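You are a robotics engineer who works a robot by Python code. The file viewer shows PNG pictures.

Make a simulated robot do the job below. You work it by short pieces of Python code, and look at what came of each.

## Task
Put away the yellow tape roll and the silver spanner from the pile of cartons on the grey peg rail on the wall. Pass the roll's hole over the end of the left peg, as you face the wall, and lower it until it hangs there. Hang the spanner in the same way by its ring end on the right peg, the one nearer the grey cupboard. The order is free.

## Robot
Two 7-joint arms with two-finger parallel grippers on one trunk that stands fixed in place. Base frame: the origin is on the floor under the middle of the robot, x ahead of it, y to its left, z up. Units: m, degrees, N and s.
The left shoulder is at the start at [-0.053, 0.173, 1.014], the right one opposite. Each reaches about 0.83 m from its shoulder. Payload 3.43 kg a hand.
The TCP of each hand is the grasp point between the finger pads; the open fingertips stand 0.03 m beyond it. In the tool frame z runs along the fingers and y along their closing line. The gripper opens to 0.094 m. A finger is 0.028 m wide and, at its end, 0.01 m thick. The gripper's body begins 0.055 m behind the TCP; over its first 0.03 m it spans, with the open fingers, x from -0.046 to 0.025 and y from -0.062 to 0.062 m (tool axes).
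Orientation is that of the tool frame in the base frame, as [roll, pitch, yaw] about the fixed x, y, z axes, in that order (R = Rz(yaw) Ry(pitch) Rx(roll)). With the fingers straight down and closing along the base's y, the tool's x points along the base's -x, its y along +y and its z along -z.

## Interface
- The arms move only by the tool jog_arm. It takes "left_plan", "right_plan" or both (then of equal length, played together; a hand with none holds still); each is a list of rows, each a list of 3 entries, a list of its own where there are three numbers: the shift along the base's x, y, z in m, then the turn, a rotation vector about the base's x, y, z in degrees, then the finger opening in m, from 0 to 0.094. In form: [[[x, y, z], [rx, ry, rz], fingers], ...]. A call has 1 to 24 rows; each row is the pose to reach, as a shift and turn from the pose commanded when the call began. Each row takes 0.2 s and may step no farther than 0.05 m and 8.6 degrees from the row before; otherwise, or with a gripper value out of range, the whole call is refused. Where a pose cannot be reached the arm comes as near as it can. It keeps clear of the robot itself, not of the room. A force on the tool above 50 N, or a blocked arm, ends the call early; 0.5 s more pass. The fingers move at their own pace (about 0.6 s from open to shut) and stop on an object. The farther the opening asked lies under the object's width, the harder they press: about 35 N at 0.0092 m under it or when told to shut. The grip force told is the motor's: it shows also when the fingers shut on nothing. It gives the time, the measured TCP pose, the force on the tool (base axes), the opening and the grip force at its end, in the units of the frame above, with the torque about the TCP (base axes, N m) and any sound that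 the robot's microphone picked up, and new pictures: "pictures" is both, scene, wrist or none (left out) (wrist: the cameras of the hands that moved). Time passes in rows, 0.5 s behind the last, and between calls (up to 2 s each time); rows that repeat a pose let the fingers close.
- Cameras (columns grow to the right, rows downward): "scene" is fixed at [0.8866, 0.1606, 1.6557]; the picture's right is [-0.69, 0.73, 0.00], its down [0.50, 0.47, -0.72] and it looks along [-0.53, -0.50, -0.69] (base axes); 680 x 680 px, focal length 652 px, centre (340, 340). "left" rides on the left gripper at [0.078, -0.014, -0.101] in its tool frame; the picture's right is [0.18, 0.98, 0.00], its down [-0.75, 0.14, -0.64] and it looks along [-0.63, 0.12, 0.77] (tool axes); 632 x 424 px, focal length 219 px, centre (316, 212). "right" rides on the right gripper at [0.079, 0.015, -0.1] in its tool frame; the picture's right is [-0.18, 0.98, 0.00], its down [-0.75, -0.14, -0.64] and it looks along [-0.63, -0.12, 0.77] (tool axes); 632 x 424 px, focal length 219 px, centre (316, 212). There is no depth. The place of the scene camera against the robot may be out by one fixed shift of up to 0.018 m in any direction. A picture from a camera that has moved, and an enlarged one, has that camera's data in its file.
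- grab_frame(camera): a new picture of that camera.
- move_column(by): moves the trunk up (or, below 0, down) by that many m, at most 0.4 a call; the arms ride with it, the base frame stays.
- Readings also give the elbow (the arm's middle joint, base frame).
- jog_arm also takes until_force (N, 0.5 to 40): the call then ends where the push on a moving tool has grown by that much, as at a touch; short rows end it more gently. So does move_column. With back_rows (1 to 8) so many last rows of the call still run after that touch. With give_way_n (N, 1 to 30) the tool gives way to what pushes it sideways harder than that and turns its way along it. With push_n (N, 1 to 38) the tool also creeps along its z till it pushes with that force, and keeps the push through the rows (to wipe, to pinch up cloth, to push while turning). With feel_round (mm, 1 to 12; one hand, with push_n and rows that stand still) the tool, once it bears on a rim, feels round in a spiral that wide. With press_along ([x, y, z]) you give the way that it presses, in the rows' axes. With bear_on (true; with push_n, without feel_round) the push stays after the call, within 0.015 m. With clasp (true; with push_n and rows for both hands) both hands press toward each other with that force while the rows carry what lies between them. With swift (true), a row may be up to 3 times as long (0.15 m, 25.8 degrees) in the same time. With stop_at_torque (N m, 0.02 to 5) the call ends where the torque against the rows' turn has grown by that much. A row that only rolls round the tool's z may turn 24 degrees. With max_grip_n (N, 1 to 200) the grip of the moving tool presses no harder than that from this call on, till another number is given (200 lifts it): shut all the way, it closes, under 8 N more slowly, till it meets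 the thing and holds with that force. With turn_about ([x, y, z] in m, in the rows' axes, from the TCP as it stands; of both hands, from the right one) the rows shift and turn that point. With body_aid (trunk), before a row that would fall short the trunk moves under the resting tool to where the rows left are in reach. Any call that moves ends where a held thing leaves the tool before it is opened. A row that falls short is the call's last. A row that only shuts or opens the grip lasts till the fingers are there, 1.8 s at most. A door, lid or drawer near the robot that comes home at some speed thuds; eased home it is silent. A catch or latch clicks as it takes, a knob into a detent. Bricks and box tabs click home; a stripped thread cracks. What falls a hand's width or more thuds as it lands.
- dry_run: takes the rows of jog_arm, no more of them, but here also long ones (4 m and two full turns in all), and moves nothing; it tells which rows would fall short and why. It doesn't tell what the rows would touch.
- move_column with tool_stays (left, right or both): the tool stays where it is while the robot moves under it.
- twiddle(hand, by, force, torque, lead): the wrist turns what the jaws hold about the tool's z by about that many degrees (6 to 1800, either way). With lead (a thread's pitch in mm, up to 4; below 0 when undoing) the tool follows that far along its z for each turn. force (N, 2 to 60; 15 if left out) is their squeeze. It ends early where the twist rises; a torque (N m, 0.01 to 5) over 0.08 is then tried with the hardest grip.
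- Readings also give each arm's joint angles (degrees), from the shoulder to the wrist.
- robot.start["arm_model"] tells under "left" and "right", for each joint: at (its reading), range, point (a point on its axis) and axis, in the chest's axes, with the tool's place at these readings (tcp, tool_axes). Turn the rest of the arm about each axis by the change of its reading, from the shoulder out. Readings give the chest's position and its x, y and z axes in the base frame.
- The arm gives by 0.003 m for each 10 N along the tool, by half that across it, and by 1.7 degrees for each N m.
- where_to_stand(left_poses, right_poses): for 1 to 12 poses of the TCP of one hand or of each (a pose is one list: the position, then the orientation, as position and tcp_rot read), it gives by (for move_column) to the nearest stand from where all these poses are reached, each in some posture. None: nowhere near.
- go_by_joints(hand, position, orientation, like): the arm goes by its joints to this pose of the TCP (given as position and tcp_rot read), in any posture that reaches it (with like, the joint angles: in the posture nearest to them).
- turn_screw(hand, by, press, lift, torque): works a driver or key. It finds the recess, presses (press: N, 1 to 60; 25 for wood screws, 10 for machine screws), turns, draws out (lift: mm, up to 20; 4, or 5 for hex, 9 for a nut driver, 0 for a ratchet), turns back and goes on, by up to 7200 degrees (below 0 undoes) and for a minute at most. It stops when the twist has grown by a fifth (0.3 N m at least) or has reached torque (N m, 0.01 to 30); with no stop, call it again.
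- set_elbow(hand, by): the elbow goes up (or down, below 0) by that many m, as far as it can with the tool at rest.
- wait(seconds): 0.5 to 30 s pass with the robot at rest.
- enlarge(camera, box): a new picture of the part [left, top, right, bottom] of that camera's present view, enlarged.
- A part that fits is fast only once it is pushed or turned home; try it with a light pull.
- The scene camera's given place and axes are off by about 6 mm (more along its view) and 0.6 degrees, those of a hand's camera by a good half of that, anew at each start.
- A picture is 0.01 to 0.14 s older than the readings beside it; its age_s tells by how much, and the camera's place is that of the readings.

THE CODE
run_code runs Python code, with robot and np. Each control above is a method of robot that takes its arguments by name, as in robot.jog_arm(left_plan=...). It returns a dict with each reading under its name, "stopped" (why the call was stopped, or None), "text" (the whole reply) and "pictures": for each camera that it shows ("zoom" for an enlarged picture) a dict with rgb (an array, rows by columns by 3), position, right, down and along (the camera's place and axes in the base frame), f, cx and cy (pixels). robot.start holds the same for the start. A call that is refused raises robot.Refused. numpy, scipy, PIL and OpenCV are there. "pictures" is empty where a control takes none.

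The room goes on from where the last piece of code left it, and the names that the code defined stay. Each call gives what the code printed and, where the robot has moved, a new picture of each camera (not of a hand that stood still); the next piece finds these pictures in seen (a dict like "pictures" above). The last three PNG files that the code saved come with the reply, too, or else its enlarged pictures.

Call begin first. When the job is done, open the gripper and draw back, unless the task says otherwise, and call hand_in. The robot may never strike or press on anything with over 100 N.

Request:
begin()

```text
The code runs in /workdir/runs/start0.
clock: 0.0
left_position: [0.2939, -0.0425, 1.2409]
left_tcp_rot: [180.0, 0.1, -180.0]
left_ft_force: [0.5, 0.2, -0.2]
left_torque: [0.0, -0.03, -0.05]
left_opening: 0.0942
left_gripper_force: 0.1
left_joint angles: [-57.8, 28.5, -11.6, 48.1, -14.9, 112.6, 41.0]
left_elbow: [0.0918, 0.1221, 1.3004]
right_position: [0.2575, -0.2567, 1.241]
right_tcp_rot: [-180.0, 0.1, -180.0]
right_ft_force: [-0.9, -0.7, 0.4]
right_torque: [0.0, 0.01, 0.0]
right_opening: 0.094
right_gripper_force: 0.1
right_joint angles: [19.5, -7.3, 31.3, 73.8, -18.2, 107.8, 4.1]
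right_elbow: [-0.0152, -0.2655, 1.3216]
trunk travel left (down, up): [-0.29, 0.046]
chest position: [-0.0831, 0.0005, 1.0176]
chest axes: [[0.991, 0.0, -0.1341], [0.0, 1.0, 0.0], [0.1341, 0.0, 0.991]]
at 0 s; pictures: scene, right, left
```

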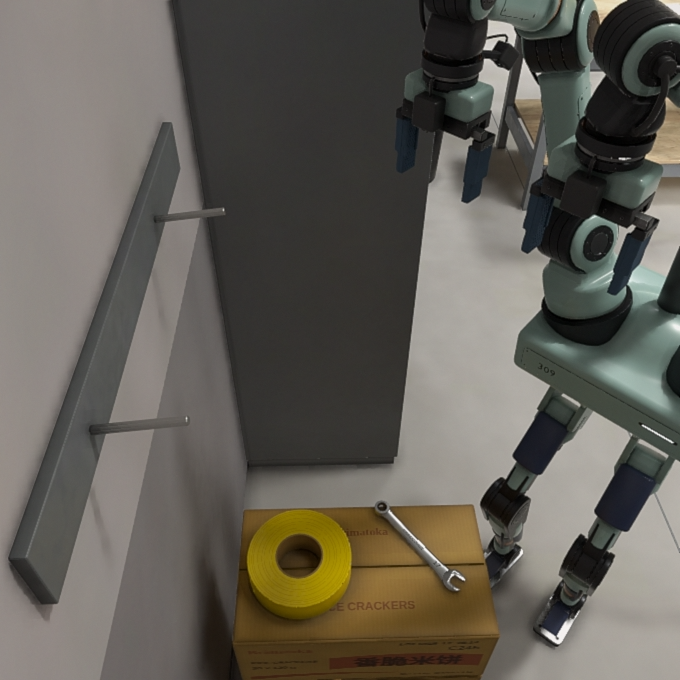

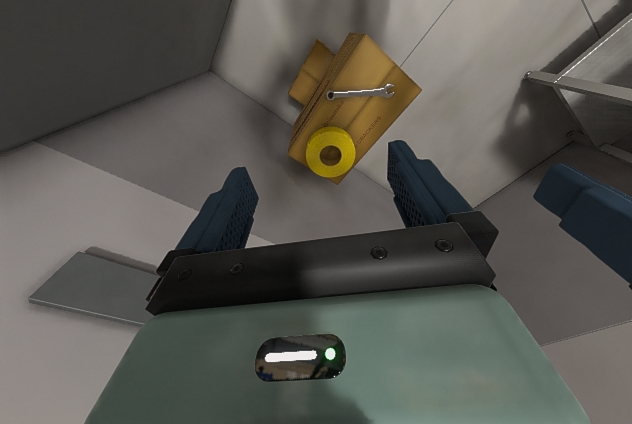

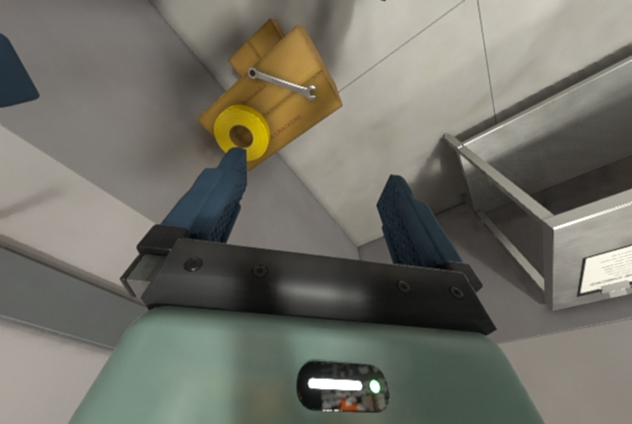

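```python
import pprint
s=robot.start
print(s.keys())
for k,v in s['pictures'].items():
    print(k,{a:(np.round(b,4).tolist() if a!='rgb' else b.shape) for a,b in v.items()})
pprint.pprint(s['arm_model'])
z1=robot.enlarge(camera='scene',box=[230,480,490,660])
z2=robot.enlarge(camera='scene',box=[130,160,250,280])
z3=robot.enlarge(camera='scene',box=[80,370,200,490])
print(z1.keys()); print({a:(b if a!='rgb' else b.shape) for a,b in z1['pictures']['zoom'].items()})
```

```text
dict_keys(['stopped', 'text', 'clock', 'left_position', 'left_tcp_rot', 'left_ft_force', 'left_torque', 'left_opening', 'left_gripper_force', 'left_joint angles', 'left_elbow', 'right_position', 'right_tcp_rot', 'right_ft_force', 'right_torque', 'right_opening', 'right_gripper_force', 'right_joint angles', 'right_elbow', 'trunk travel left (down, up)', 'chest position', 'chest axes', 'pictures', 'arm_model'])
scene {'position': [0.8866, 0.1606, 1.6557], 'right': [-0.6865, 0.7271, 0.0], 'down': [0.5024, 0.4743, -0.7229], 'along': [-0.5256, -0.4963, -0.691], 'f': 652.3, 'cx': 340.0, 'cy': 340.0, 'age_s': 0.038, 'rgb': (680, 680, 3)}
right {'position': [0.1767, -0.2422, 1.3394], 'right': [0.1844, 0.9828, 0.0012], 'down': [0.7534, -0.1421, 0.642], 'along': [0.6312, -0.1175, -0.7667], 'f': 218.9, 'cx': 316.0, 'cy': 212.0, 'age_s': 0.051, 'rgb': (424, 632, 3)}
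left {'position': [0.2163, -0.0565, 1.3416], 'right': [-0.1832, 0.9831, -0.0023], 'down': [0.7534, 0.1419, 0.6421], 'along': [0.6315, 0.116, -0.7667], 'f': 218.9, 'cx': 316.0, 'cy': 212.0, 'age_s': 0.023, 'rgb': (424, 632, 3)}
{'left': {'at': [-57.79, 28.49, -11.65, 48.15, -14.88, 112.61, 41.01],
          'axis': [[0.0, 0.3429, 0.9394],
                   [0.8461, 0.5008, -0.1828],
                   [-0.2543, 0.0777, -0.964],
                   [0.7341, 0.6645, -0.14],
                   [-0.6387, 0.6055, -0.4748],
                   [0.6502, 0.7547, 0.0878],
                   [-0.1343, 0.0004, 0.991]],
          'point': [[0.03, 0.1192, -0.1485],
                    [0.03, 0.1734, 0.0],
                    [0.0546, 0.1659, 0.0932],
                    [0.1343, 0.122, 0.3028],
                    [0.187, 0.0799, 0.3788],
                    [0.3162, -0.0426, 0.4749],
                    [0.3256, -0.0427, 0.4056]],
          'range': [[-129.0, 129.0],
                    [-84.0, 118.0],
                    [-147.0, 147.0],
                    [2.0, 147.0],
                    [-164.0, 164.0],
                    [-115.0, 115.0],
                    [-172.0, 172.0]],
          'slides': [False, False, False, False, False, False, False],
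          'tcp': [0.3437, -0.0427, 0.2718],
          'tool_axes': [[-0.991, -0.0001, -0.1343],
                        [-0.0001, 1.0, -0.0004],
                        [0.1343, -0.0004, -0.991]]},
 'right': {'at': [19.52, -7.3, 31.34, 73.77, -18.18, 107.79, 4.08],
           'axis': [[0.0, 0.3429, -0.9394],
                    [0.3341, 0.8854, 0.3232],
                    [-0.1197, -0.3003, 0.9463],
                    [-0.2009, 0.9408, 0.2731],
                    [0.9001, 0.0672, 0.4305],
                    [-0.0703, 0.9975, -0.0089],
                    [0.1345, 0.0007, -0.9909]],
           'point': [[0.03, -0.1192, -0.1485],
                     [0.03, -0.1734, 0.0],
                     [0.0184, -0.2025, 0.0915],
                     [0.0259, -0.2647, 0.3112],
                     [0.0979, -0.27, 0.3828],
                     [0.2801, -0.2564, 0.4699],
                     [0.2895, -0.2564, 0.4005]],
           'range': [[-129.0, 129.0],
                     [-84.0, 118.0],
                     [-147.0, 147.0],
                     [2.0, 147.0],
                     [-164.0, 164.0],
                     [-115.0, 115.0],
                     [-172.0, 172.0]],
           'slides': [False, False, False, False, False, False, False],
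           'tcp': [0.3076, -0.2563, 0.2668],
           'tool_axes': [[-0.9909, 0.0003, -0.1345],
                         [0.0002, 1.0, 0.0007],
                         [0.1345, 0.0007, -0.9909]]}}
dict_keys(['stopped', 'text', '2.62 times; it has an f, cx and cy of its own', 'pictures'])
{'position': array([0.8866, 0.1606, 1.6557]), 'right': array([-0.6865,  0.7271,  0.    ]), 'down': array([ 0.5024,  0.4743, -0.7229]), 'along': array([-0.5256, -0.4963, -0.691 ]), 'f': 1706.1, 'cx': 287.7, 'cy': -209.2, 'age_s': 0.038, 'rgb': (680, 680, 3)}
at 0 s; pictures: 002_zoom.png, 003_zoom.png, 004_zoom.png
```

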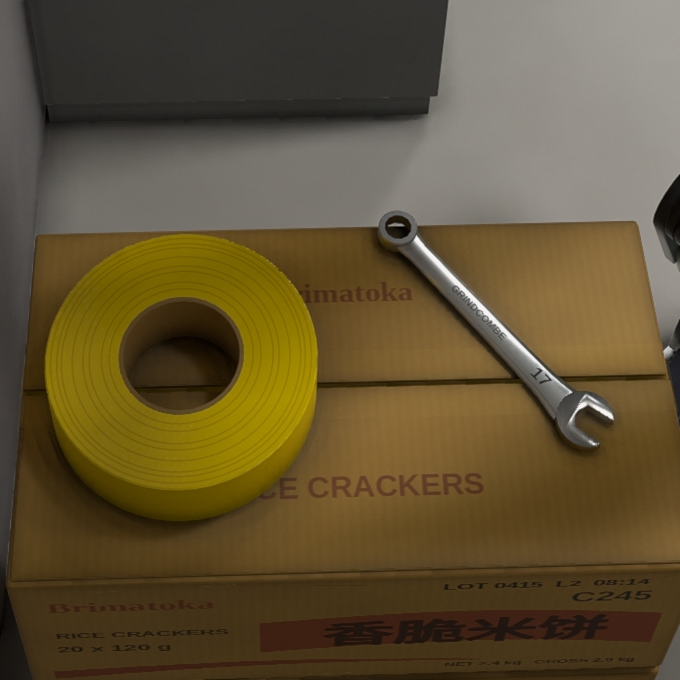

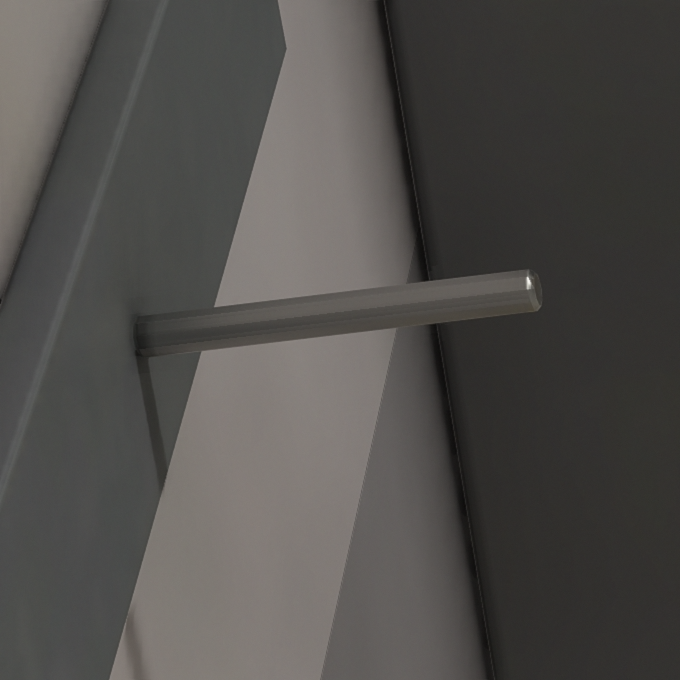

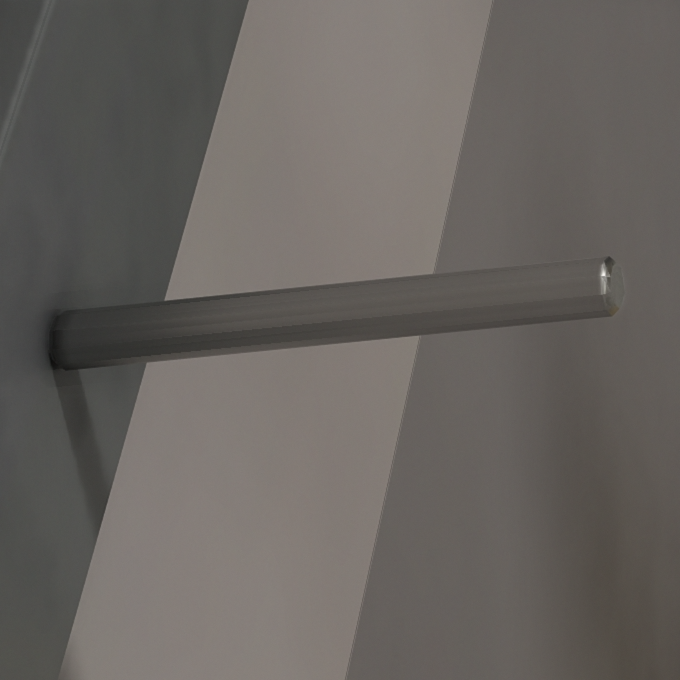

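```python
from PIL import Image, ImageDraw
from scipy.spatial.transform import Rotation as Rot
import cv2
def ray(p,u,v):
    d=np.array(p['along'])+np.array(p['right'])*(u-p['cx'])/p['f']+np.array(p['down'])*(v-p['cy'])/p['f']
    return np.array(p['position'],float), d/np.linalg.norm(d)
def proj(p,X):
    d=np.array(X)-np.array(p['position'])
    z=d@np.array(p['along'])
    return np.array([p['cx']+p['f']*(d@np.array(p['right']))/z, p['cy']+p['f']*(d@np.array(p['down']))/z]).T
def tri(*obs):
    A=np.zeros((3,3));b=np.zeros(3);rs=[]
    for p,u,v in obs:
        o,d=ray(p,u,v);M=np.eye(3)-np.outer(d,d);A+=M;b+=M@o;rs.append((o,M))
    X=np.linalg.solve(A,b)
    return X,[round(float(np.linalg.norm(M@(X-o))),4) for o,M in rs]
def onplane(p,u,v,P0,n):
    o,d=ray(p,u,v);n=np.array(n,float);return o+d*((np.array(P0)-o)@n)/(d@n)
def onz(p,u,v,z): return onplane(p,u,v,[0,0,z],[0,0,1])
np.set_printoptions(precision=4,suppress=True)
Z1,Z2,Z3=[z['pictures']['zoom'] for z in (z1,z2,z3)]
S0=robot.start['pictures']
zr=robot.enlarge(camera='right',box=[280,25,430,190])['pictures']['zoom']
zl=robot.enlarge(camera='left',box=[190,15,350,175])['pictures']['zoom']
for z in (zr,zl): print({a:(b if a!='rgb' else b.shape) for a,b in z.items()})
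```

```text
{'position': array([ 0.1767, -0.2422,  1.3394]), 'right': array([0.1844, 0.9828, 0.0012]), 'down': array([ 0.7534, -0.1421,  0.642 ]), 'along': array([ 0.6312, -0.1175, -0.7667]), 'f': 562.5, 'cx': 215.8, 'cy': 480.5, 'age_s': 0.051, 'rgb': (424, 632, 3)}
{'position': array([ 0.2163, -0.0565,  1.3416]), 'right': array([-0.1832,  0.9831, -0.0023]), 'down': array([0.7534, 0.1419, 0.6421]), 'along': array([ 0.6315,  0.116 , -0.7667]), 'f': 580.1, 'cx': 437.9, 'cy': 522.0, 'age_s': 0.023, 'rgb': (424, 632, 3)}
at 0 s; pictures: 005_zoom.png, 006_zoom.png
```

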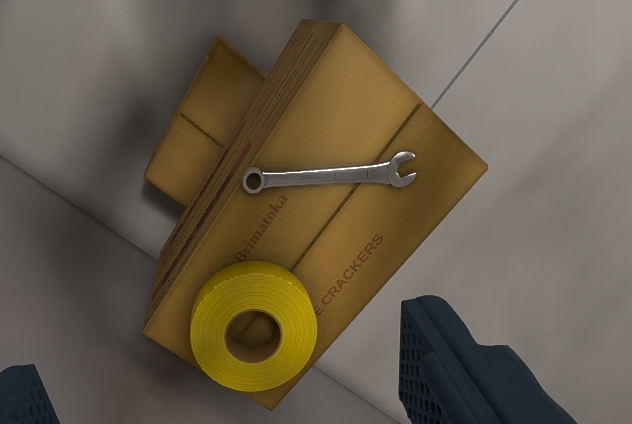

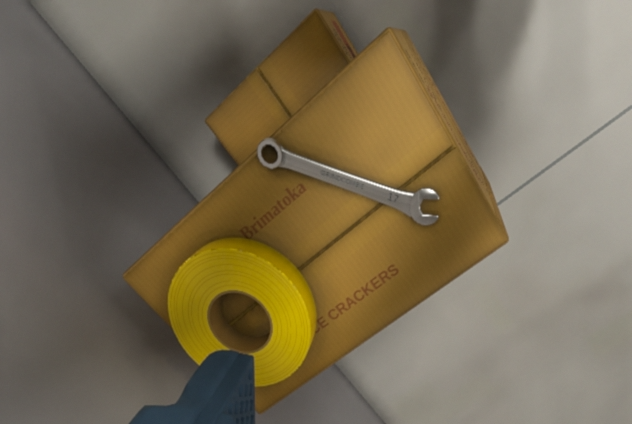

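```python
print('ring',tri((Z1,398,227),(zr,253,180.5),(zl,270,153)))
print('ring hands',tri((zr,253,180.5),(zl,270,153)))
print('jaw root',tri((Z1,580,416),(zr,398,170),(zl,421,206)))
print('roll top',tri((Z1,181.5,356),(zr,252.5,336),(zl,240,322)))
print('roll top',tri((zr,252.5,336),(zl,240,322)))
print('corner far R',tri((Z1,637,222),(zr,343,24),(zl,390,28)))
print('corner far L',tri((Z1,37,236),(zr,143,333),(zl,124,276)))
print('corner near R',tri((S0['scene'],499,636),(zr,488,166),(zl,508,240)))
print('corner near L',tri((Z1,8,580),(zr,272,409),(zl,260,412)))
```

```text
ring (array([ 0.346 , -0.2294,  0.5871]), [0.0101, 0.0061, 0.0069])
ring hands (array([ 0.3484, -0.2265,  0.5667]), [0.0033, 0.0033])
jaw root (array([ 0.368 , -0.0548,  0.581 ]), [0.0075, 0.0054, 0.0058])
roll top (array([ 0.532 , -0.2587,  0.6172]), [0.0094, 0.0069, 0.0061])
roll top (array([ 0.5368, -0.2562,  0.6027]), [0.0041, 0.0041])
corner far R (array([ 0.2175, -0.113 ,  0.5754]), [0.0081, 0.0046, 0.0065])
corner far L (array([ 0.522 , -0.4194,  0.566 ]), [0.0125, 0.0077, 0.0069])
corner near R (array([0.3875, 0.0566, 0.5683]), [0.0074, 0.0057, 0.0063])
corner near L (array([ 0.6915, -0.2486,  0.5636]), [0.0123, 0.0086, 0.0064])
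at 0 s; pictures: none, as the robot has not moved
```

```python
sc=S0['scene']
print('corner wall/cupboard', onz(sc,247,470,0))
print('cupboard', onz(sc,250,464,0), onz(sc,396,462,0))
print('right cam: corner', onz(S0['right'],212,71,0), onz(S0['right'],300,132,0), onz(S0['right'],385,188,0))
print('left cam: floor/wall', onz(S0['left'],150,0,0), onz(S0['left'],225,90,0),onz(S0['left'],358,247,0))
for n,(u,v) in dict(Rbase=(157,218),Rtip=(224,212),Lbase=(90,430),Ltip=(188,421)).items():
    print(n,[onz(sc,u,v,z) for z in (1.0,1.1,1.2)])
# rail corners
print(tri((sc,171,122),(S0['right'],79,252)))
print(tri((sc,179,166),(S0['right'],79,252)))
print(tri((sc,171,122),(S0['right'],29,299)))
im=Image.fromarray(sc['rgb']).crop((0,80,300,640)).resize((600,1120),Image.LANCZOS);im.save('a.png')
```

```text
corner wall/cupboard [ 0.2371 -0.8415  0.    ]
cupboard [ 0.2163 -0.8516  0.    ] [-0.0965 -0.5311  0.    ]
right cam: corner [ 0.2428 -0.8013  0.    ] [ 0.6346 -0.426   0.    ] [1.1479 0.0906 0.    ]
left cam: floor/wall [ 0.2557 -0.7984  0.    ] [ 0.5599 -0.5004  0.    ] [1.6636 0.6044 0.    ]
Rbase [array([ 0.3829, -0.7702,  1.    ]), array([ 0.4597, -0.6283,  1.1   ]), array([ 0.5365, -0.4863,  1.2   ])]
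Rtip [array([ 0.2871, -0.6975,  1.    ]), array([ 0.3785, -0.5667,  1.1   ]), array([ 0.4699, -0.4358,  1.2   ])]
Lbase [array([ 0.7264, -0.4278,  1.    ]), array([ 0.7508, -0.338 ,  1.1   ]), array([ 0.7753, -0.2483,  1.2   ])]
Ltip [array([ 0.6319, -0.349 ,  1.    ]), array([ 0.6708, -0.2713,  1.1   ]), array([ 0.7096, -0.1936,  1.2   ])]
(array([ 0.367 , -0.6671,  1.1626]), [0.0459, 0.0459])
(array([ 0.375 , -0.6715,  1.1233]), [0.0134, 0.0134])
(array([ 0.376 , -0.6729,  1.1995]), [0.0107, 0.0107])
at 0 s; pictures: a.png
```

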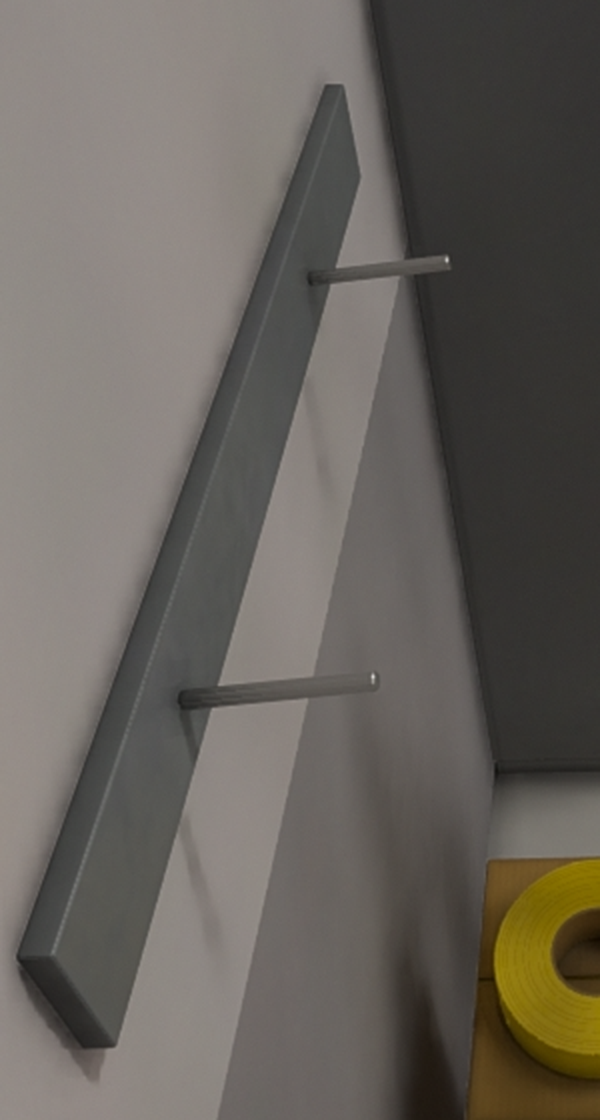

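```python
from scipy.optimize import least_squares
AM=robot.start['arm_model']
def fk(hand,q,chest=None,full=False):
    m=AM[hand]; R=np.eye(3); t=np.zeros(3); pts=[]
    for i in range(7):
        a=np.array(m['axis'][i]);a=a/np.linalg.norm(a);p=np.array(m['point'][i])
        pts.append(R@p+t)
        Ri=Rot.from_rotvec(a*np.radians(q[i]-m['at'][i])).as_matrix()
        t=t+R@(p-Ri@p); R=R@Ri
    P=R@np.array(m['tcp'])+t; T=R@np.array(m['tool_axes']).T
    cp,ca=chest if chest is not None else CH
    C=np.array(ca).T
    if full: return C@P+cp, C@T, [C@x+cp for x in pts]
    return C@P+cp, C@T
CH=(np.array(s['chest position']),np.array(s['chest axes']))
for h in ('left','right'):
    P,T,pts=fk(h,s[h+'_joint angles'],full=True);print(P,Rot.from_matrix(T).as_euler('xyz',degrees=True),pts[3],pts[5])
def RM(rpy): return Rot.from_euler('xyz',rpy,degrees=True).as_matrix()
def RPY(R): return Rot.from_matrix(R).as_euler('xyz',degrees=True)
def frame(z,x):
    z=np.array(z,float);z/=np.linalg.norm(z);x=np.array(x,float);x-=z*(x@z);x/=np.linalg.norm(x)
    return np.column_stack([x,np.cross(z,x),z])
def ik(hand,P,R,q0,chest=None,w=0.002):
    rg=np.array(AM[hand]['range']);q0=np.clip(np.array(q0,float),rg[:,0]+1.1,rg[:,1]-1.1)
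    def f(q):
        p,T=fk(hand,q,chest)
        return np.r_[(p-P)*100,Rot.from_matrix(T@R.T).as_rotvec()*30,(q-q0)*w]
    r=least_squares(f,q0,bounds=(rg[:,0]+1,rg[:,1]-1),max_nfev=60)
    return r.x,np.linalg.norm(r.fun[:6])
def iks(hand,P,R,chest=None,n=12):
    rg=np.array(AM[hand]['range']);out=[]
    rng=np.random.default_rng(0)
    for i in range(n):
        q,e=ik(hand,P,R,rng.uniform(rg[:,0]*0.7,rg[:,1]*0.7),chest)
        if e<0.1: out.append(q)
    return out
N=np.array([-1,1,0])/2**.5; TT=np.array([1,1,0])/2**.5; UP=np.array([0,0,1.])
tilt=np.radians(10)
ax=N*np.cos(tilt)+UP*np.sin(tilt)
Rh=frame(-ax,UP)
Psp=np.array([0.515,-0.525,1.172])+ax*0.075-Rh[:,0]*0.07
Rpick=frame([0,0,-1],[-0.125,-0.99,0]); Ppick=np.array([0.355,-0.16,0.60])
for h in ('right','left'):
    print(h,'hang spanner')
    for q in iks(h,Psp,Rh): print(np.round(q),fk(h,q,full=True)[2][3])
    print(h,'pick spanner')
    for q in iks(h,Ppick,Rpick): print(np.round(q),fk(h,q,full=True)[2][3])
```

```text
[ 0.2939 -0.0425  1.2411] [-179.9373    0.0588  179.9585] [0.0906 0.1224 1.2997] [ 0.2937 -0.0422  1.4461]
[ 0.2574 -0.2559  1.2406] [179.9832  -0.0185 179.9463] [-0.0157 -0.2642  1.3225] [ 0.2576 -0.256   1.4455]
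right hang spanner
[-25.   7. -41. 109.  45. -42. 135.] [ 0.056  -0.2748  1.3014]
[  81.   25.   87.  109. -138.   64.  -73.] [ 0.0326 -0.3978  1.2309]
[  60.    8.   52.  109. -135.   51.  -56.] [ 0.0424 -0.3244  1.2839]
[ -19.    6.  -33.  109. -135.   43.  -46.] [ 0.0545 -0.2795  1.3003]
[  38.    6.   28.  109. -134.   48.  -53.] [ 0.0464 -0.3078  1.2911]
[  29.    6.   18.  109. -134.   47.  -52.] [ 0.0477 -0.303   1.293 ]
[   5.    6.   -8.  109. -135.   45.  -49.] [ 0.0508 -0.292   1.2967]
[   7.    5.   -6.  109. -135.   45.  -49.] [ 0.0505 -0.2928  1.2965]
[ -49.   60. -110.  109.  -26.  -24. -105.] [ 0.1784 -0.0592  1.2099]
[ 43.   6.  33. 109.  46. -48. 127.] [ 0.0458 -0.3103  1.2901]
[ 15.   5.   3. 109.  46. -46. 130.] [ 0.0495 -0.2964  1.2953]
[ 47.   7.  38. 109.  46. -49. 126.] [ 0.045  -0.3133  1.2889]
right pick spanner
[ -9.  64. -18.  99. 162. -12. 115.] [ 0.262  -0.1782  1.0894]
[  41.   78.   49.   99. -103.   61.  -22.] [ 0.2    -0.3671  0.9563]
[  1.  62.  -6.  99. -55.  18. -35.] [ 0.2598 -0.2213  1.0825]
[ 13.  62.  10.  99. -76.  28. -22.] [ 0.2514 -0.2722  1.0629]
[ 26.  66.  27.  99. -88.  41. -19.] [ 0.2357 -0.3192  1.0292]
[  2.  62.  -4.  99. -57.  18. -33.] [ 0.2594 -0.2259  1.0813]
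[ -6.  63. -15.  99. -31.  13. -54.] [ 0.2618 -0.1905  1.0882]
[ -31.   78.  -50.   99. -105.  -28.   41.] [ 0.245  -0.0559  1.0637]
[-12.  65. -22.  99.  -0.  11. -81.] [ 0.2617 -0.1631  1.0898]
[ -9.  64. -19.  99. 163. -12. 114.] [ 0.262  -0.1773  1.0894]
[ -1.  62.  -8.  99. -50.  16. -38.] [ 0.2605 -0.2143  1.0842]
[ 36.  73.  42.  99.  82. -54. 160.] [ 0.2137 -0.3546  0.9839]
left hang spanner
left pick spanner
[-59. 103. -57.  62.  60.  48.  92.] [ 0.1303 -0.0925  0.9914]
[-32.  87.  -2.  62. -31.  39. 139.] [0.224  0.0058 1.0175]
[-20.  89.  20.  62. -61.  48. 153.] [0.2449 0.0487 0.9897]
[-47.  91. -29.  62.  17.  37. 113.] [ 0.1818 -0.0493  1.0231]
[ -54.   96.  -43.   62. -140.  -41.  -80.] [ 0.1559 -0.0739  1.0116]
[-64. 114. -76.  62. -96. -60. -93.] [ 0.0983 -0.1056  0.9494]
[-21.  89.  18.  62. 121. -48. -28.] [0.2438 0.0456 0.9924]
[-15.  91.  30.  62. 107. -54. -24.] [0.2496 0.0664 0.9706]
[-39.  88. -15.  62. -10.  36. 128.] [ 0.2061 -0.0205  1.0244]
at 0 s; pictures: none, as the robot has not moved
```

```python
ST=dict(robot.start)
def upd(r):
    global CH
    for k,v in r.items():
        if k not in('pictures','text'): ST[k]=v
    if 'chest position' in r: CH=(np.array(r['chest position']),np.array(r['chest axes']))
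    return r
def pose(h): return np.array(ST[h+'_position'],float),RM(ST[h+'_tcp_rot'])
def show(r,h='right'):
    print('stopped:',r.get('stopped'),'| pos',r.get(h+'_position'),'rot',r.get(h+'_tcp_rot'),'F',r.get(h+'_ft_force'),'T',r.get(h+'_torque'),'open',r.get(h+'_opening'),'grip',r.get(h+'_gripper_force'),'q',r.get(h+'_joint angles'),'elbow',r.get(h+'_elbow'),'chest',r.get('chest position'))
    for l in r['text'].split('\n'):
        if 'sound' in l.lower() or 'short' in l.lower() or 'heard' in l.lower(): print('  >>',l)
GR={'left':0.094,'right':0.094}
def rows_to(h,P,R,g=None,step=0.03,astep=6,nmin=1,ease=False):
    p0,R0=pose(h);dp=np.array(P)-p0;rv=np.degrees(Rot.from_matrix(R@R0.T).as_rotvec())
    n=max(nmin,int(np.ceil(np.linalg.norm(dp)/step)),int(np.ceil(np.linalg.norm(rv)/astep)))
    g=GR[h] if g is None else g
    return [[(dp*(i+1)/n).tolist(),(rv*(i+1)/n).tolist(),g] for i in range(n)]
def goto(h,P,R=None,g=None,step=0.03,astep=6,nmin=1,quiet=False,**kw):
    if R is None: R=pose(h)[1]
    if g is not None: GR[h]=g
    while True:
        rows=rows_to(h,P,R,None,step,astep,nmin)
        r=upd(robot.jog_arm(**{h+'_plan':rows[:24]},**kw))
        if len(rows)<=24 or r['stopped']: break
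    if not quiet: show(r,h)
    return r
def simpath(h,P,R,n=10,q=None,start=None):
    p0,R0=pose(h) if start is None else start;q=np.array(ST[h+'_joint angles']) if q is None else q;rv=Rot.from_matrix(R@R0.T).as_rotvec()
    for i in range(1,n+1):
        q,e=ik(h,p0+(np.array(P)-p0)*i/n,Rot.from_rotvec(rv*i/n).as_matrix()@R0,q)
        pts=fk(h,q,full=True)[2]
        print(np.round(q),round(e,2),pts[3],pts[5])
    return q
r=goto('left',[0.27,0.22,1.22]); print(r['text'])
Pv=np.array([0.515,-0.525,1.172])+ax*0.22-Rh[:,0]*0.05
print(Pv)
simpath('right',Pv,Rh)
rows=rows_to('right',Pv,Rh,astep=8)
print(len(rows)); print(robot.dry_run(right_plan=rows)['text'])
```

```text
stopped: None | pos [0.2708, 0.2195, 1.2196] rot [-179.9, 0.1, -180.0] F [0.7, -0.9, 0.1] T [-0.01, 0.03, 0.0] open 0.0942 grip 0.1 q [-44.5, -4.5, -19.5, 78.5, -23.8, 105.8, 17.1] elbow [0.0003, 0.2873, 1.3112] chest [-0.0831, 0.0003, 1.0176]
clock: 2.4
left_position: [0.2708, 0.2195, 1.2196]
left_tcp_rot: [-179.9, 0.1, -180.0]
left_ft_force: [0.7, -0.9, 0.1]
left_torque: [-0.01, 0.03, 0.0]
left_opening: 0.0942
left_gripper_force: 0.1
left_joint angles: [-44.5, -4.5, -19.5, 78.5, -23.8, 105.8, 17.1]
left_elbow: [0.0003, 0.2873, 1.3112]
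right_position: [0.2576, -0.257, 1.241]
right_tcp_rot: [179.9, 0.1, -180.0]
right_ft_force: [0.1, 0.8, 0.8]
right_torque: [0.04, 0.0, 0.03]
right_opening: 0.094
right_gripper_force: 0.0
right_joint angles: [19.5, -7.3, 31.3, 73.8, -18.2, 107.8, 4.1]
right_elbow: [-0.0152, -0.2655, 1.3216]
left joints allow a turn about the tool's z of: [190.0, -150.0]
trunk travel left (down, up): [-0.29, 0.046]
chest position: [-0.0831, 0.0003, 1.0176]
chest axes: [[0.991, 0.0001, -0.1342], [0.0, 1.0, 0.0002], [0.1342, -0.0002, 0.991]]
[ 0.3557 -0.3657  1.161 ]
[ 17.  -3.  34.  74. -30. 111.  -4.] 0.0 [ 0.0034 -0.2689  1.3182] [ 0.2774 -0.2348  1.435 ]
[ 15.  -1.  37.  76. -40. 112. -13.] 0.0 [ 0.0154 -0.2704  1.3152] [ 0.2908 -0.212   1.4183]
[ 14.  -0.  38.  81. -50. 110. -22.] 0.0 [ 0.02   -0.2704  1.3141] [ 0.2972 -0.1909  1.3963]
[ 14.  -0.  38.  87. -58. 107. -30.] 0.0 [ 0.0182 -0.2697  1.3148] [ 0.2968 -0.1737  1.37  ]
[ 14.  -2.  38.  94. -66. 101. -38.] 0.0 [ 0.0111 -0.2684  1.3168] [ 0.2904 -0.1622  1.3406]
[ 15.  -4.  37. 102. -73.  94. -45.] 0.0 [-0.0003 -0.2665  1.3196] [ 0.2789 -0.1577  1.3094]
[ 15.  -7.  35. 110. -82.  85. -51.] 0.0 [-0.0145 -0.2638  1.3225] [ 0.2637 -0.1614  1.2779]
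[ 17. -10.  32. 118. -91.  75. -55.] 0.0 [-0.0298 -0.2605  1.325 ] [ 0.2465 -0.1736  1.2476]
[  18.  -13.   28.  125. -103.   65.  -57.] 0.0 [-0.0441 -0.2571  1.3267] [ 0.229  -0.1944  1.2201]
[  20.  -15.   22.  130. -119.   54.  -57.] 0.0 [-0.0549 -0.2548  1.3274] [ 0.2129 -0.2229  1.1965]
19
every row is in reach
at 2 s; pictures: scene, left
```

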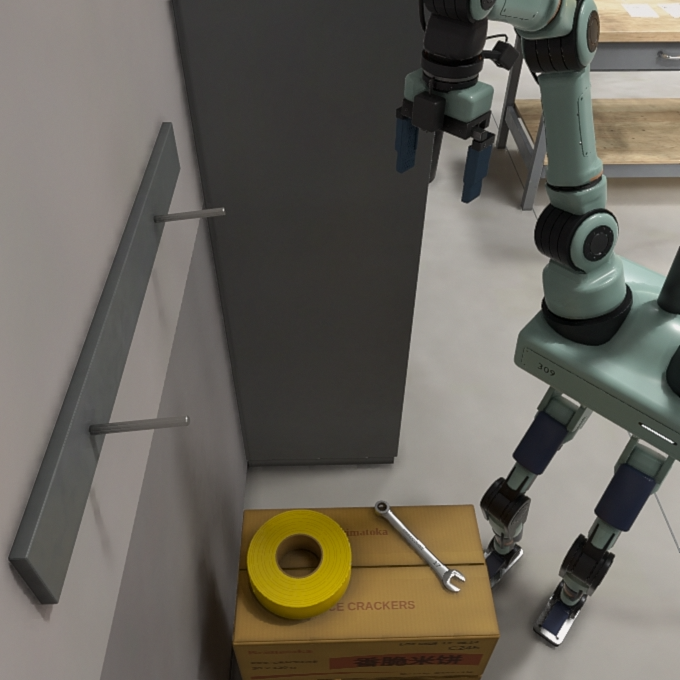

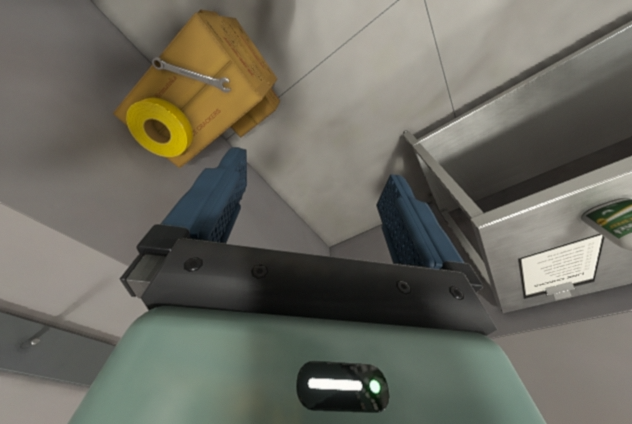

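```python
LV1=seen['left']
r=goto('right',Pv,Rh,astep=6.5); print(r['text'])
```

```text
stopped: None | pos [0.3557, -0.3649, 1.1614] rot [179.1, -80.0, -43.7] F [0.4, -0.2, -0.1] T [0.0, 0.0, 0.01] open 0.094 grip 0.1 q [19.6, -15.0, 21.8, 130.3, -119.2, 54.2, -57.1] elbow [-0.0552, -0.2554, 1.3265] chest [-0.0831, 0.0005, 1.0176]
clock: 7.5
left_position: [0.2708, 0.2194, 1.2196]
left_tcp_rot: [180.0, 0.1, -180.0]
left_ft_force: [-0.7, 0.3, 0.8]
left_torque: [-0.01, -0.02, 0.0]
left_opening: 0.0942
left_gripper_force: 0.1
left_joint angles: [-44.5, -4.5, -19.4, 78.5, -23.8, 105.8, 17.2]
left_elbow: [0.0003, 0.2873, 1.3112]
right_position: [0.3557, -0.3649, 1.1614]
right_tcp_rot: [179.1, -80.0, -43.7]
right_ft_force: [0.4, -0.2, -0.1]
right_torque: [0.0, 0.0, 0.01]
right_opening: 0.094
right_gripper_force: 0.1
right_joint angles: [19.6, -15.0, 21.8, 130.3, -119.2, 54.2, -57.1]
right_elbow: [-0.0552, -0.2554, 1.3265]
right joints allow a turn about the tool's z of: [230.0, -120.0]
trunk travel left (down, up): [-0.29, 0.046]
chest position: [-0.0831, 0.0005, 1.0176]
chest axes: [[0.991, 0.0, -0.1341], [0.0, 1.0, 0.0], [0.1341, 0.0, 0.991]]
at 8 s; pictures: scene, right
```

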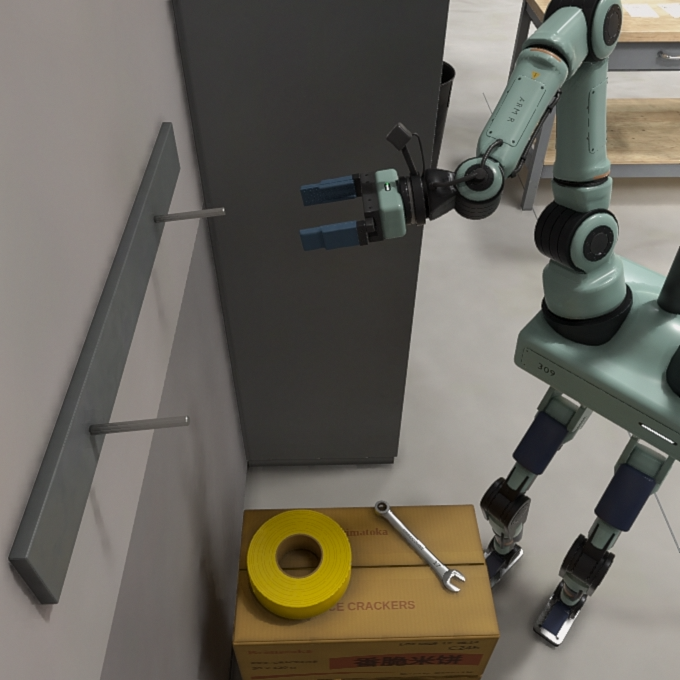

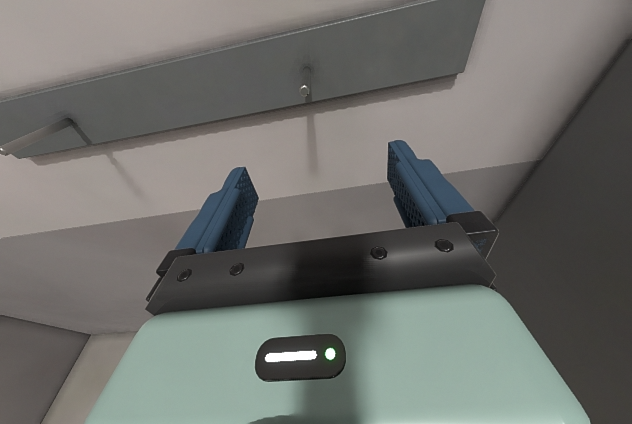

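```python
def zoomat(cam,X,hw,p=None):
    p=p or robot.grab_frame(camera=cam)['pictures'][cam]
    u,v=proj(p,X);H,W=p['rgb'].shape[:2]
    hh=hw*H/W
    u=np.clip(u,hw,W-hw);v=np.clip(v,hh,H-hh)
    return robot.enlarge(camera=cam,box=[int(u-hw),int(v-hh),int(u+hw),int(v+hh)])['pictures']['zoom']
def save(p,name,scale=1,marks=None,gain=1):
    im=Image.fromarray(np.clip(p['rgb']*float(gain),0,255).astype(np.uint8))
    if scale!=1: im=im.resize((int(im.width*scale),int(im.height*scale)),Image.LANCZOS)
    if marks is not None:
        d=ImageDraw.Draw(im)
        for X in marks:
            u,v=(proj(p,X))*scale; d.ellipse([u-1,v-1,u+1,v+1],fill=(255,0,0))
    im.save(name)
RV0=seen['right']
pegmid=np.array([0.515,-0.525,1.172])+ax*0.045
A0=zoomat('right',pegmid,53); save(A0,'a0.png',gain=1.4)
goto('right',Pv+TT*0.12-N*0.04-UP*0.0,Rh)
A1=zoomat('right',pegmid,70); save(A1,'a1.png',gain=1.4)
goto('right',Pv-TT*0.10-N*0.05+UP*0.02,Rh)
A2=zoomat('right',pegmid,70); save(A2,'a2.png',gain=1.4)
```

```text
stopped: None | pos [0.47, -0.3098, 1.1601] rot [179.5, -80.0, -44.8] F [0.2, -0.2, 0.2] T [-0.02, 0.01, 0.02] open 0.094 grip 0.0 q [13.2, 9.2, 30.0, 108.1, -116.7, 70.5, -66.9] elbow [0.0708, -0.2801, 1.2982] chest [-0.0833, 0.0005, 1.0175]
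stopped: None | pos [0.3189, -0.4715, 1.1797] rot [-178.0, -80.0, -47.1] F [-0.1, -0.2, 0.4] T [-0.01, -0.02, -0.02] open 0.094 grip 0.0 q [27.6, -21.7, 6.5, 126.6, -135.1, 32.5, -49.9] elbow [-0.0855, -0.2422, 1.3292] chest [-0.0831, 0.0004, 1.0179]
at 11 s; pictures: scene, right, a0.png, a1.png, a2.png
```

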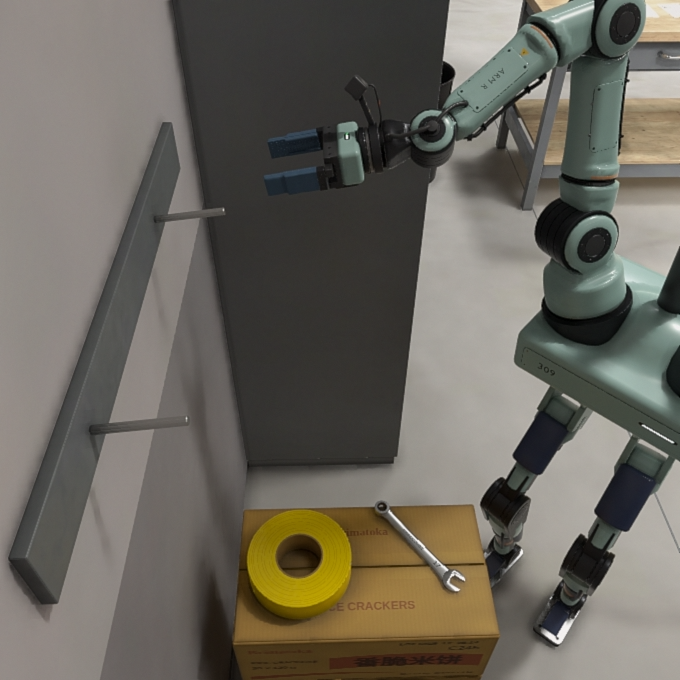

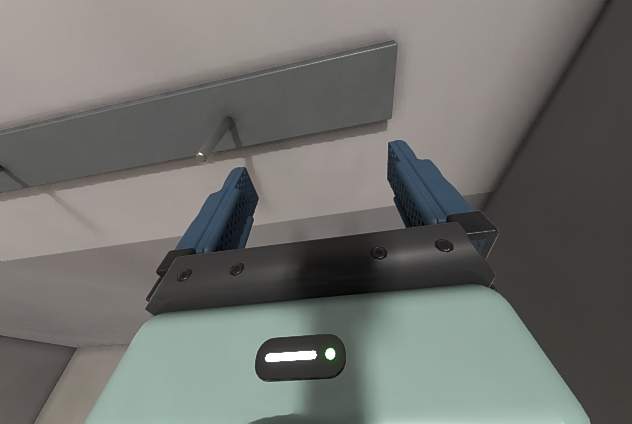

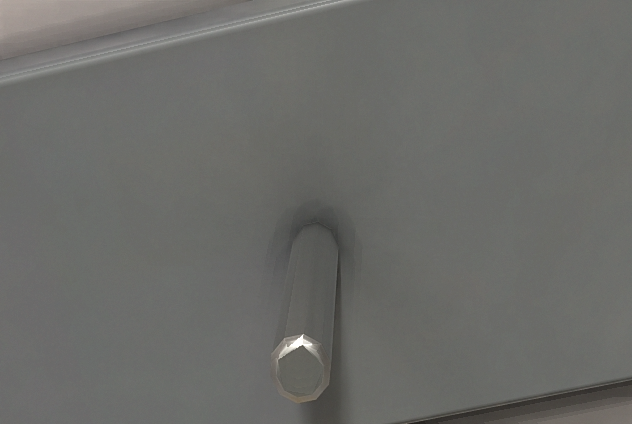

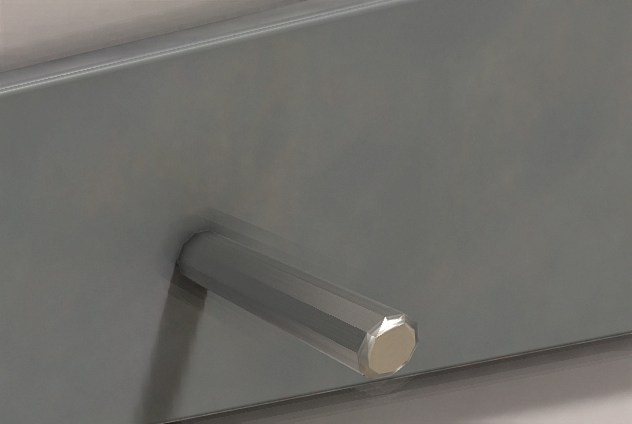

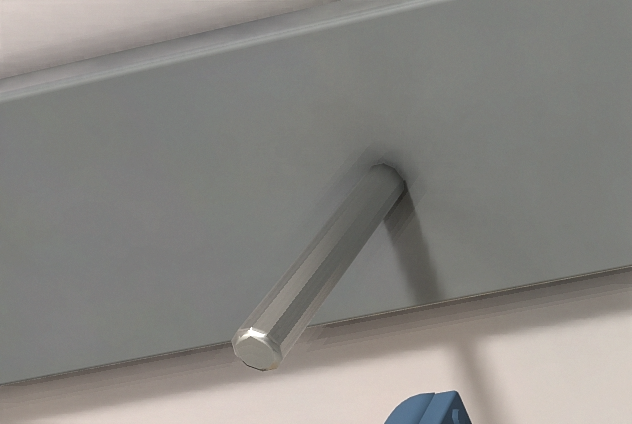

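```python
tipR,e=tri((A0,299.5,371),(A1,391.5,350),(A2,255,353));print(tipR,e)
baseR,e=tri((A0,315,248),(A1,201,258),(A2,383,184));print(baseR,e)
d=tipR-baseR;print(np.linalg.norm(d),d/np.linalg.norm(d),np.degrees(np.arcsin(d[2]/np.linalg.norm(d))))
print('scene proj',proj(Z2,tipR),proj(Z2,baseR),'obs (535,291) (140,336)')
print('dia',58/A0['f']*((tipR-A0['position'])@A0['along']))
pegL=np.array([0.77,-0.27,1.178])+ax*0.045
goto('right',Pv+TT*0.2-N*0.0+UP*0.0,Rh); upd(robot.wait(seconds=0.7))
B0=zoomat('right',pegL,70); save(B0,'a0.png',gain=1.4)
goto('right',Pv+TT*0.36-N*0.02+UP*0.0,Rh); upd(robot.wait(seconds=0.7))
B1=zoomat('right',pegL,70); save(B1,'a1.png',gain=1.4)
goto('right',Pv+TT*0.42-N*0.02+UP*0.04,Rh); upd(robot.wait(seconds=0.7))
B2=zoomat('right',pegL,70); save(B2,'a2.png',gain=1.4)
```

```text
[ 0.4549 -0.4588  1.1732] [0.0009, 0.0009, 0.0016]
[ 0.5201 -0.5239  1.1616] [0.0006, 0.001, 0.0016]
0.09284612817635927 [-0.7019  0.7012  0.1246] 7.159893396957792
scene proj [533.8337 330.5692] [148.8067 378.6163] obs (535,291) (140,336)
dia 0.009192650281177293
stopped: None | pos [0.4966, -0.2236, 1.1626] rot [178.9, -79.9, -43.8] F [0.4, 0.8, -0.1] T [-0.03, 0.02, 0.0] open 0.094 grip 0.1 q [5.3, 21.5, 37.2, 99.2, -117.1, 85.2, -71.9] elbow [0.1272, -0.2648, 1.2667] chest [-0.0832, 0.0004, 1.0179]
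stopped: None | pos [0.6259, -0.1251, 1.1615] rot [-178.9, -80.2, -46.2] F [0.2, -0.3, -0.1] T [0.0, -0.01, -0.03] open 0.094 grip 0.1 q [-15.7, 53.9, 32.1, 46.2, -125.9, 83.0, -92.5] elbow [0.2325, -0.1411, 1.1634] chest [-0.0834, 0.0003, 1.0174]
stopped: None | pos [0.6425, -0.1081, 1.178] rot [-178.8, -80.2, -46.2] F [-0.3, -0.7, -0.3] T [0.0, 0.02, -0.02] open 0.094 grip 0.2 q [-24.1, 65.0, 31.0, 18.9, -126.2, 76.4, -105.2] elbow [0.2353, -0.0804, 1.1264] chest [-0.0831, 0.0005, 1.0174]
  >> right hand out of reach, approached as far as the arm can: row 2 (row 2: the arm is stretched; short by 0.018 m and 0.0 degrees)
at 19 s; pictures: scene, right, a0.png, a1.png, a2.png
```

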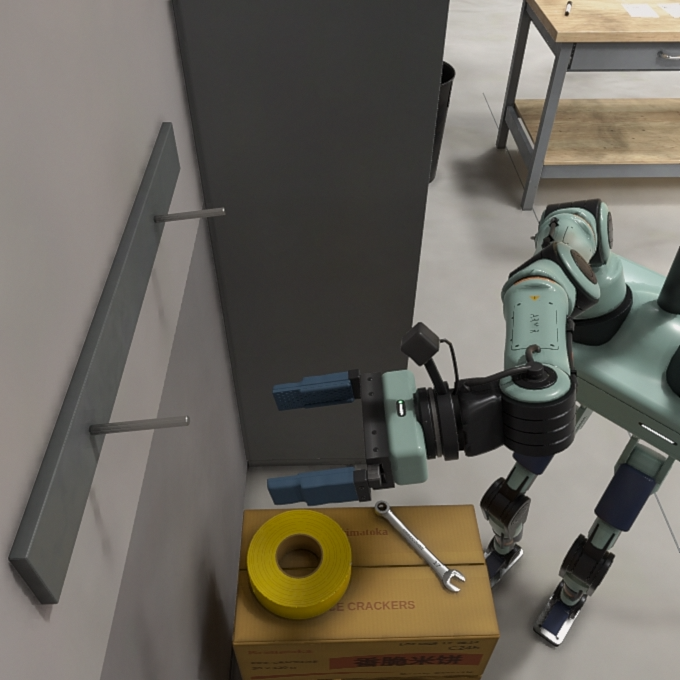

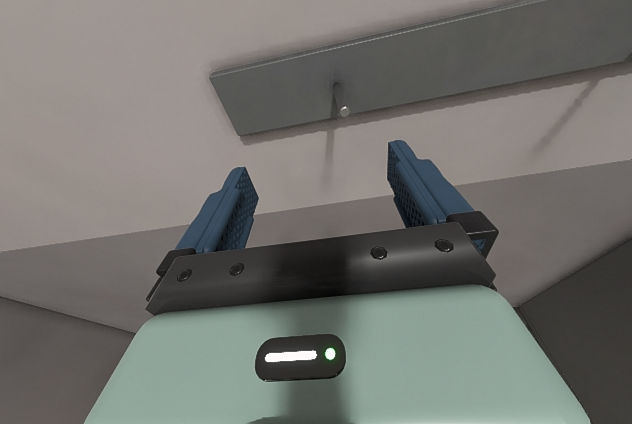

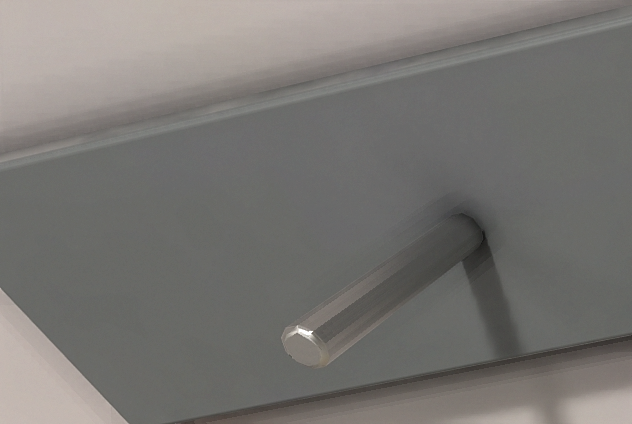

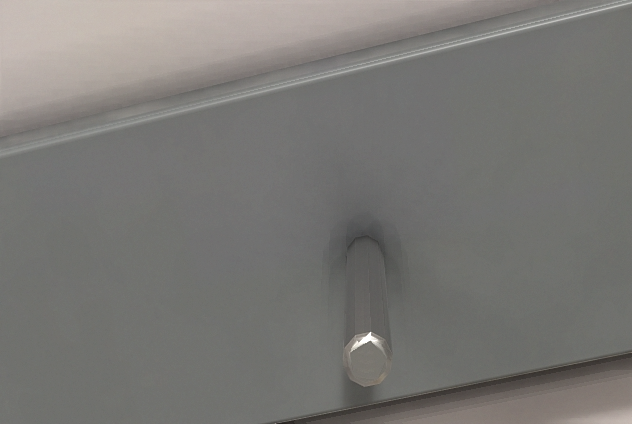

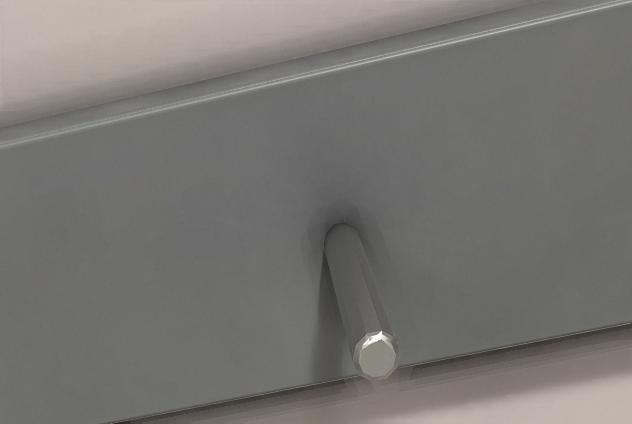

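```python
tipL,e=tri((B0,302.5,349),(B1,368,361),(B2,377,358));print(tipL,e)
baseL,e=tri((B0,463,233),(B1,365,256),(B2,342,242));print(baseL,e)
d=tipL-baseL;print(np.linalg.norm(d),d/np.linalg.norm(d),np.degrees(np.arcsin(d[2]/np.linalg.norm(d))))
print('scene proj',proj(Z3,tipL),proj(Z3,baseL),'obs (617,287) (56,340)')
print(baseL-baseR,tipL-tipR)
goto('right',Pv+TT*0.1,Rh)
tilt=np.radians(7);ax=N*np.cos(tilt)+UP*np.sin(tilt);Rh=frame(-ax,UP)
for name,off,xdir in (('right side',-TT*0.055,UP),('right side cam down',-TT*0.055,-UP),('bottom',-UP*0.055,TT),('bottom',-UP*0.055,-TT)):
  for along in (0.045,0.14):
    Rr=frame(-ax,xdir);P=baseL+ax*along-UP*0.01+off
    sol=iks('right',P,Rr,n=6)
    print(name,along,P,[np.round(q).tolist() for q in sol[:3]])
```

```text
[ 0.7019 -0.2116  1.1728] [0.0005, 0.0003, 0.0005]
[ 0.767  -0.2769  1.1611] [0.0001, 0.0003, 0.0003]
0.09290778233989935 [-0.7008  0.7022  0.1257] 7.220452635336764
scene proj [609.2923 309.2204] [ 70.169  365.1012] obs (617,287) (56,340)
[ 0.2469  0.247  -0.0005] [ 0.247   0.2471 -0.0004]
stopped: None | pos [0.426, -0.2938, 1.1611] rot [179.4, -80.0, -44.2] F [0.5, -0.1, 0.4] T [0.0, 0.0, -0.02] open 0.094 grip 0.1 q [17.9, 2.4, 36.4, 117.7, -114.2, 71.9, -63.6] elbow [0.0332, -0.276, 1.3087] chest [-0.083, 0.0006, 1.0175]
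right side 0.045 [ 0.6966 -0.2842  1.1566] []
right side 0.14 [ 0.6299 -0.2175  1.1681] [[6.0, 53.0, 60.0, 58.0, -146.0, 85.0, -97.0], [-31.0, 44.0, -25.0, 58.0, -94.0, 57.0, -80.0], [-12.0, 42.0, 14.0, 58.0, -117.0, 71.0, -84.0]]
right side cam down 0.045 [ 0.6966 -0.2842  1.1566] []
right side cam down 0.14 [ 0.6299 -0.2175  1.1681] [[-47.0, 78.0, -111.0, 58.0, -163.0, -31.0, -125.0], [10.0, 60.0, 77.0, 58.0, 19.0, -88.0, -105.0], [-30.0, 43.0, -22.0, 58.0, -96.0, 58.0, 100.0]]
bottom 0.045 [ 0.7354 -0.2453  1.1016] []
bottom 0.14 [ 0.6688 -0.1786  1.1131] [[-31.0, 92.0, -143.0, 40.0, 56.0, 48.0, 143.0], [-39.0, 74.0, -85.0, 40.0, -22.0, 42.0, 171.0], [-0.0, 75.0, 88.0, 40.0, 0.0, -82.0, -18.0]]
bottom 0.045 [ 0.7354 -0.2453  1.1016] []
bottom 0.14 [ 0.6688 -0.1786  1.1131] [[-37.0, 84.0, -116.0, 40.0, 21.0, 41.0, -26.0], [-1.0, 69.0, 69.0, 40.0, -163.0, 81.0, -11.0], [-27.0, 59.0, -24.0, 40.0, -89.0, 58.0, 6.0]]
at 21 s; pictures: scene, right
```

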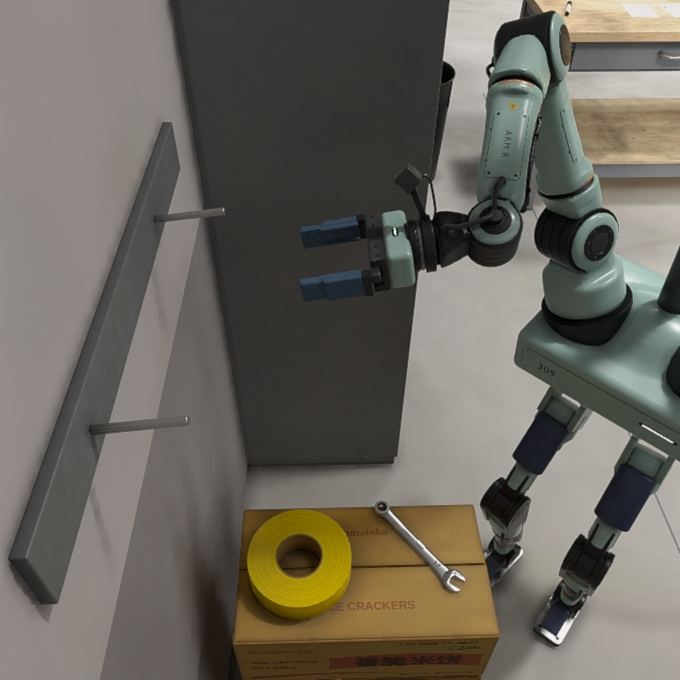

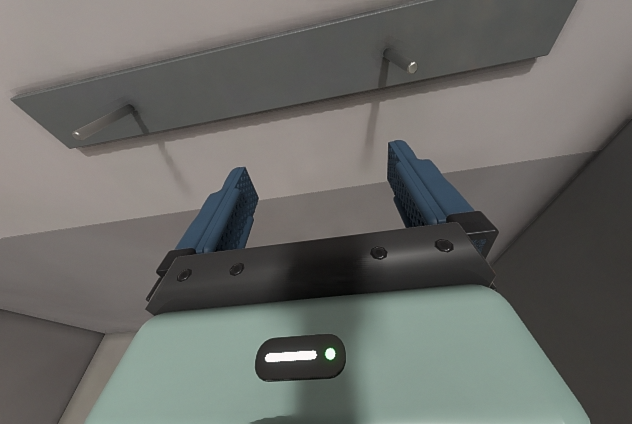

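```python
def pl(P,R): return [float(x) for x in np.r_[P,RPY(R)]]
for name,off,xdir in (('right side',-TT*0.055,UP),('bottom',-UP*0.055,-TT),('top',UP*0.055,-TT)):
    Rr=frame(-ax,xdir)
    ps=[pl(baseL+ax*a-UP*0.01+off,Rr) for a in (0.035,0.14)]
    try:
        r=robot.where_to_stand(right_poses=ps);print(name,r['text'])
    except Exception as e: print(name,e)
Rr=frame(-ax,UP);P=baseL+ax*0.04-UP*0.015-TT*0.055
print(robot.dry_run(right_plan=rows_to('right',P,Rr,step=0.04))['text'])
r=robot.where_to_stand(right_poses=[pl([0.5,-0.30,0.61],frame([0,0,-1],-N))]);print(r['text'])
r=robot.where_to_stand(right_poses=[pl(Ppick,Rpick)]);print(r['text'])
```

```text
right side by: None
bottom by: None
top by: None
right hand would fall short: row 7 (row 7: the arm is stretched; short by 0.008 m and 0.0 degrees; no clear posture reaches the last pose from here; it does with the tool turned by [-13.0, -17.0, 21.0] degrees about the base axes; with body_aid the robot looks for a place from which the rows are in reach)
by: -0.2
by: 0.0
at 21 s; pictures: scene
```

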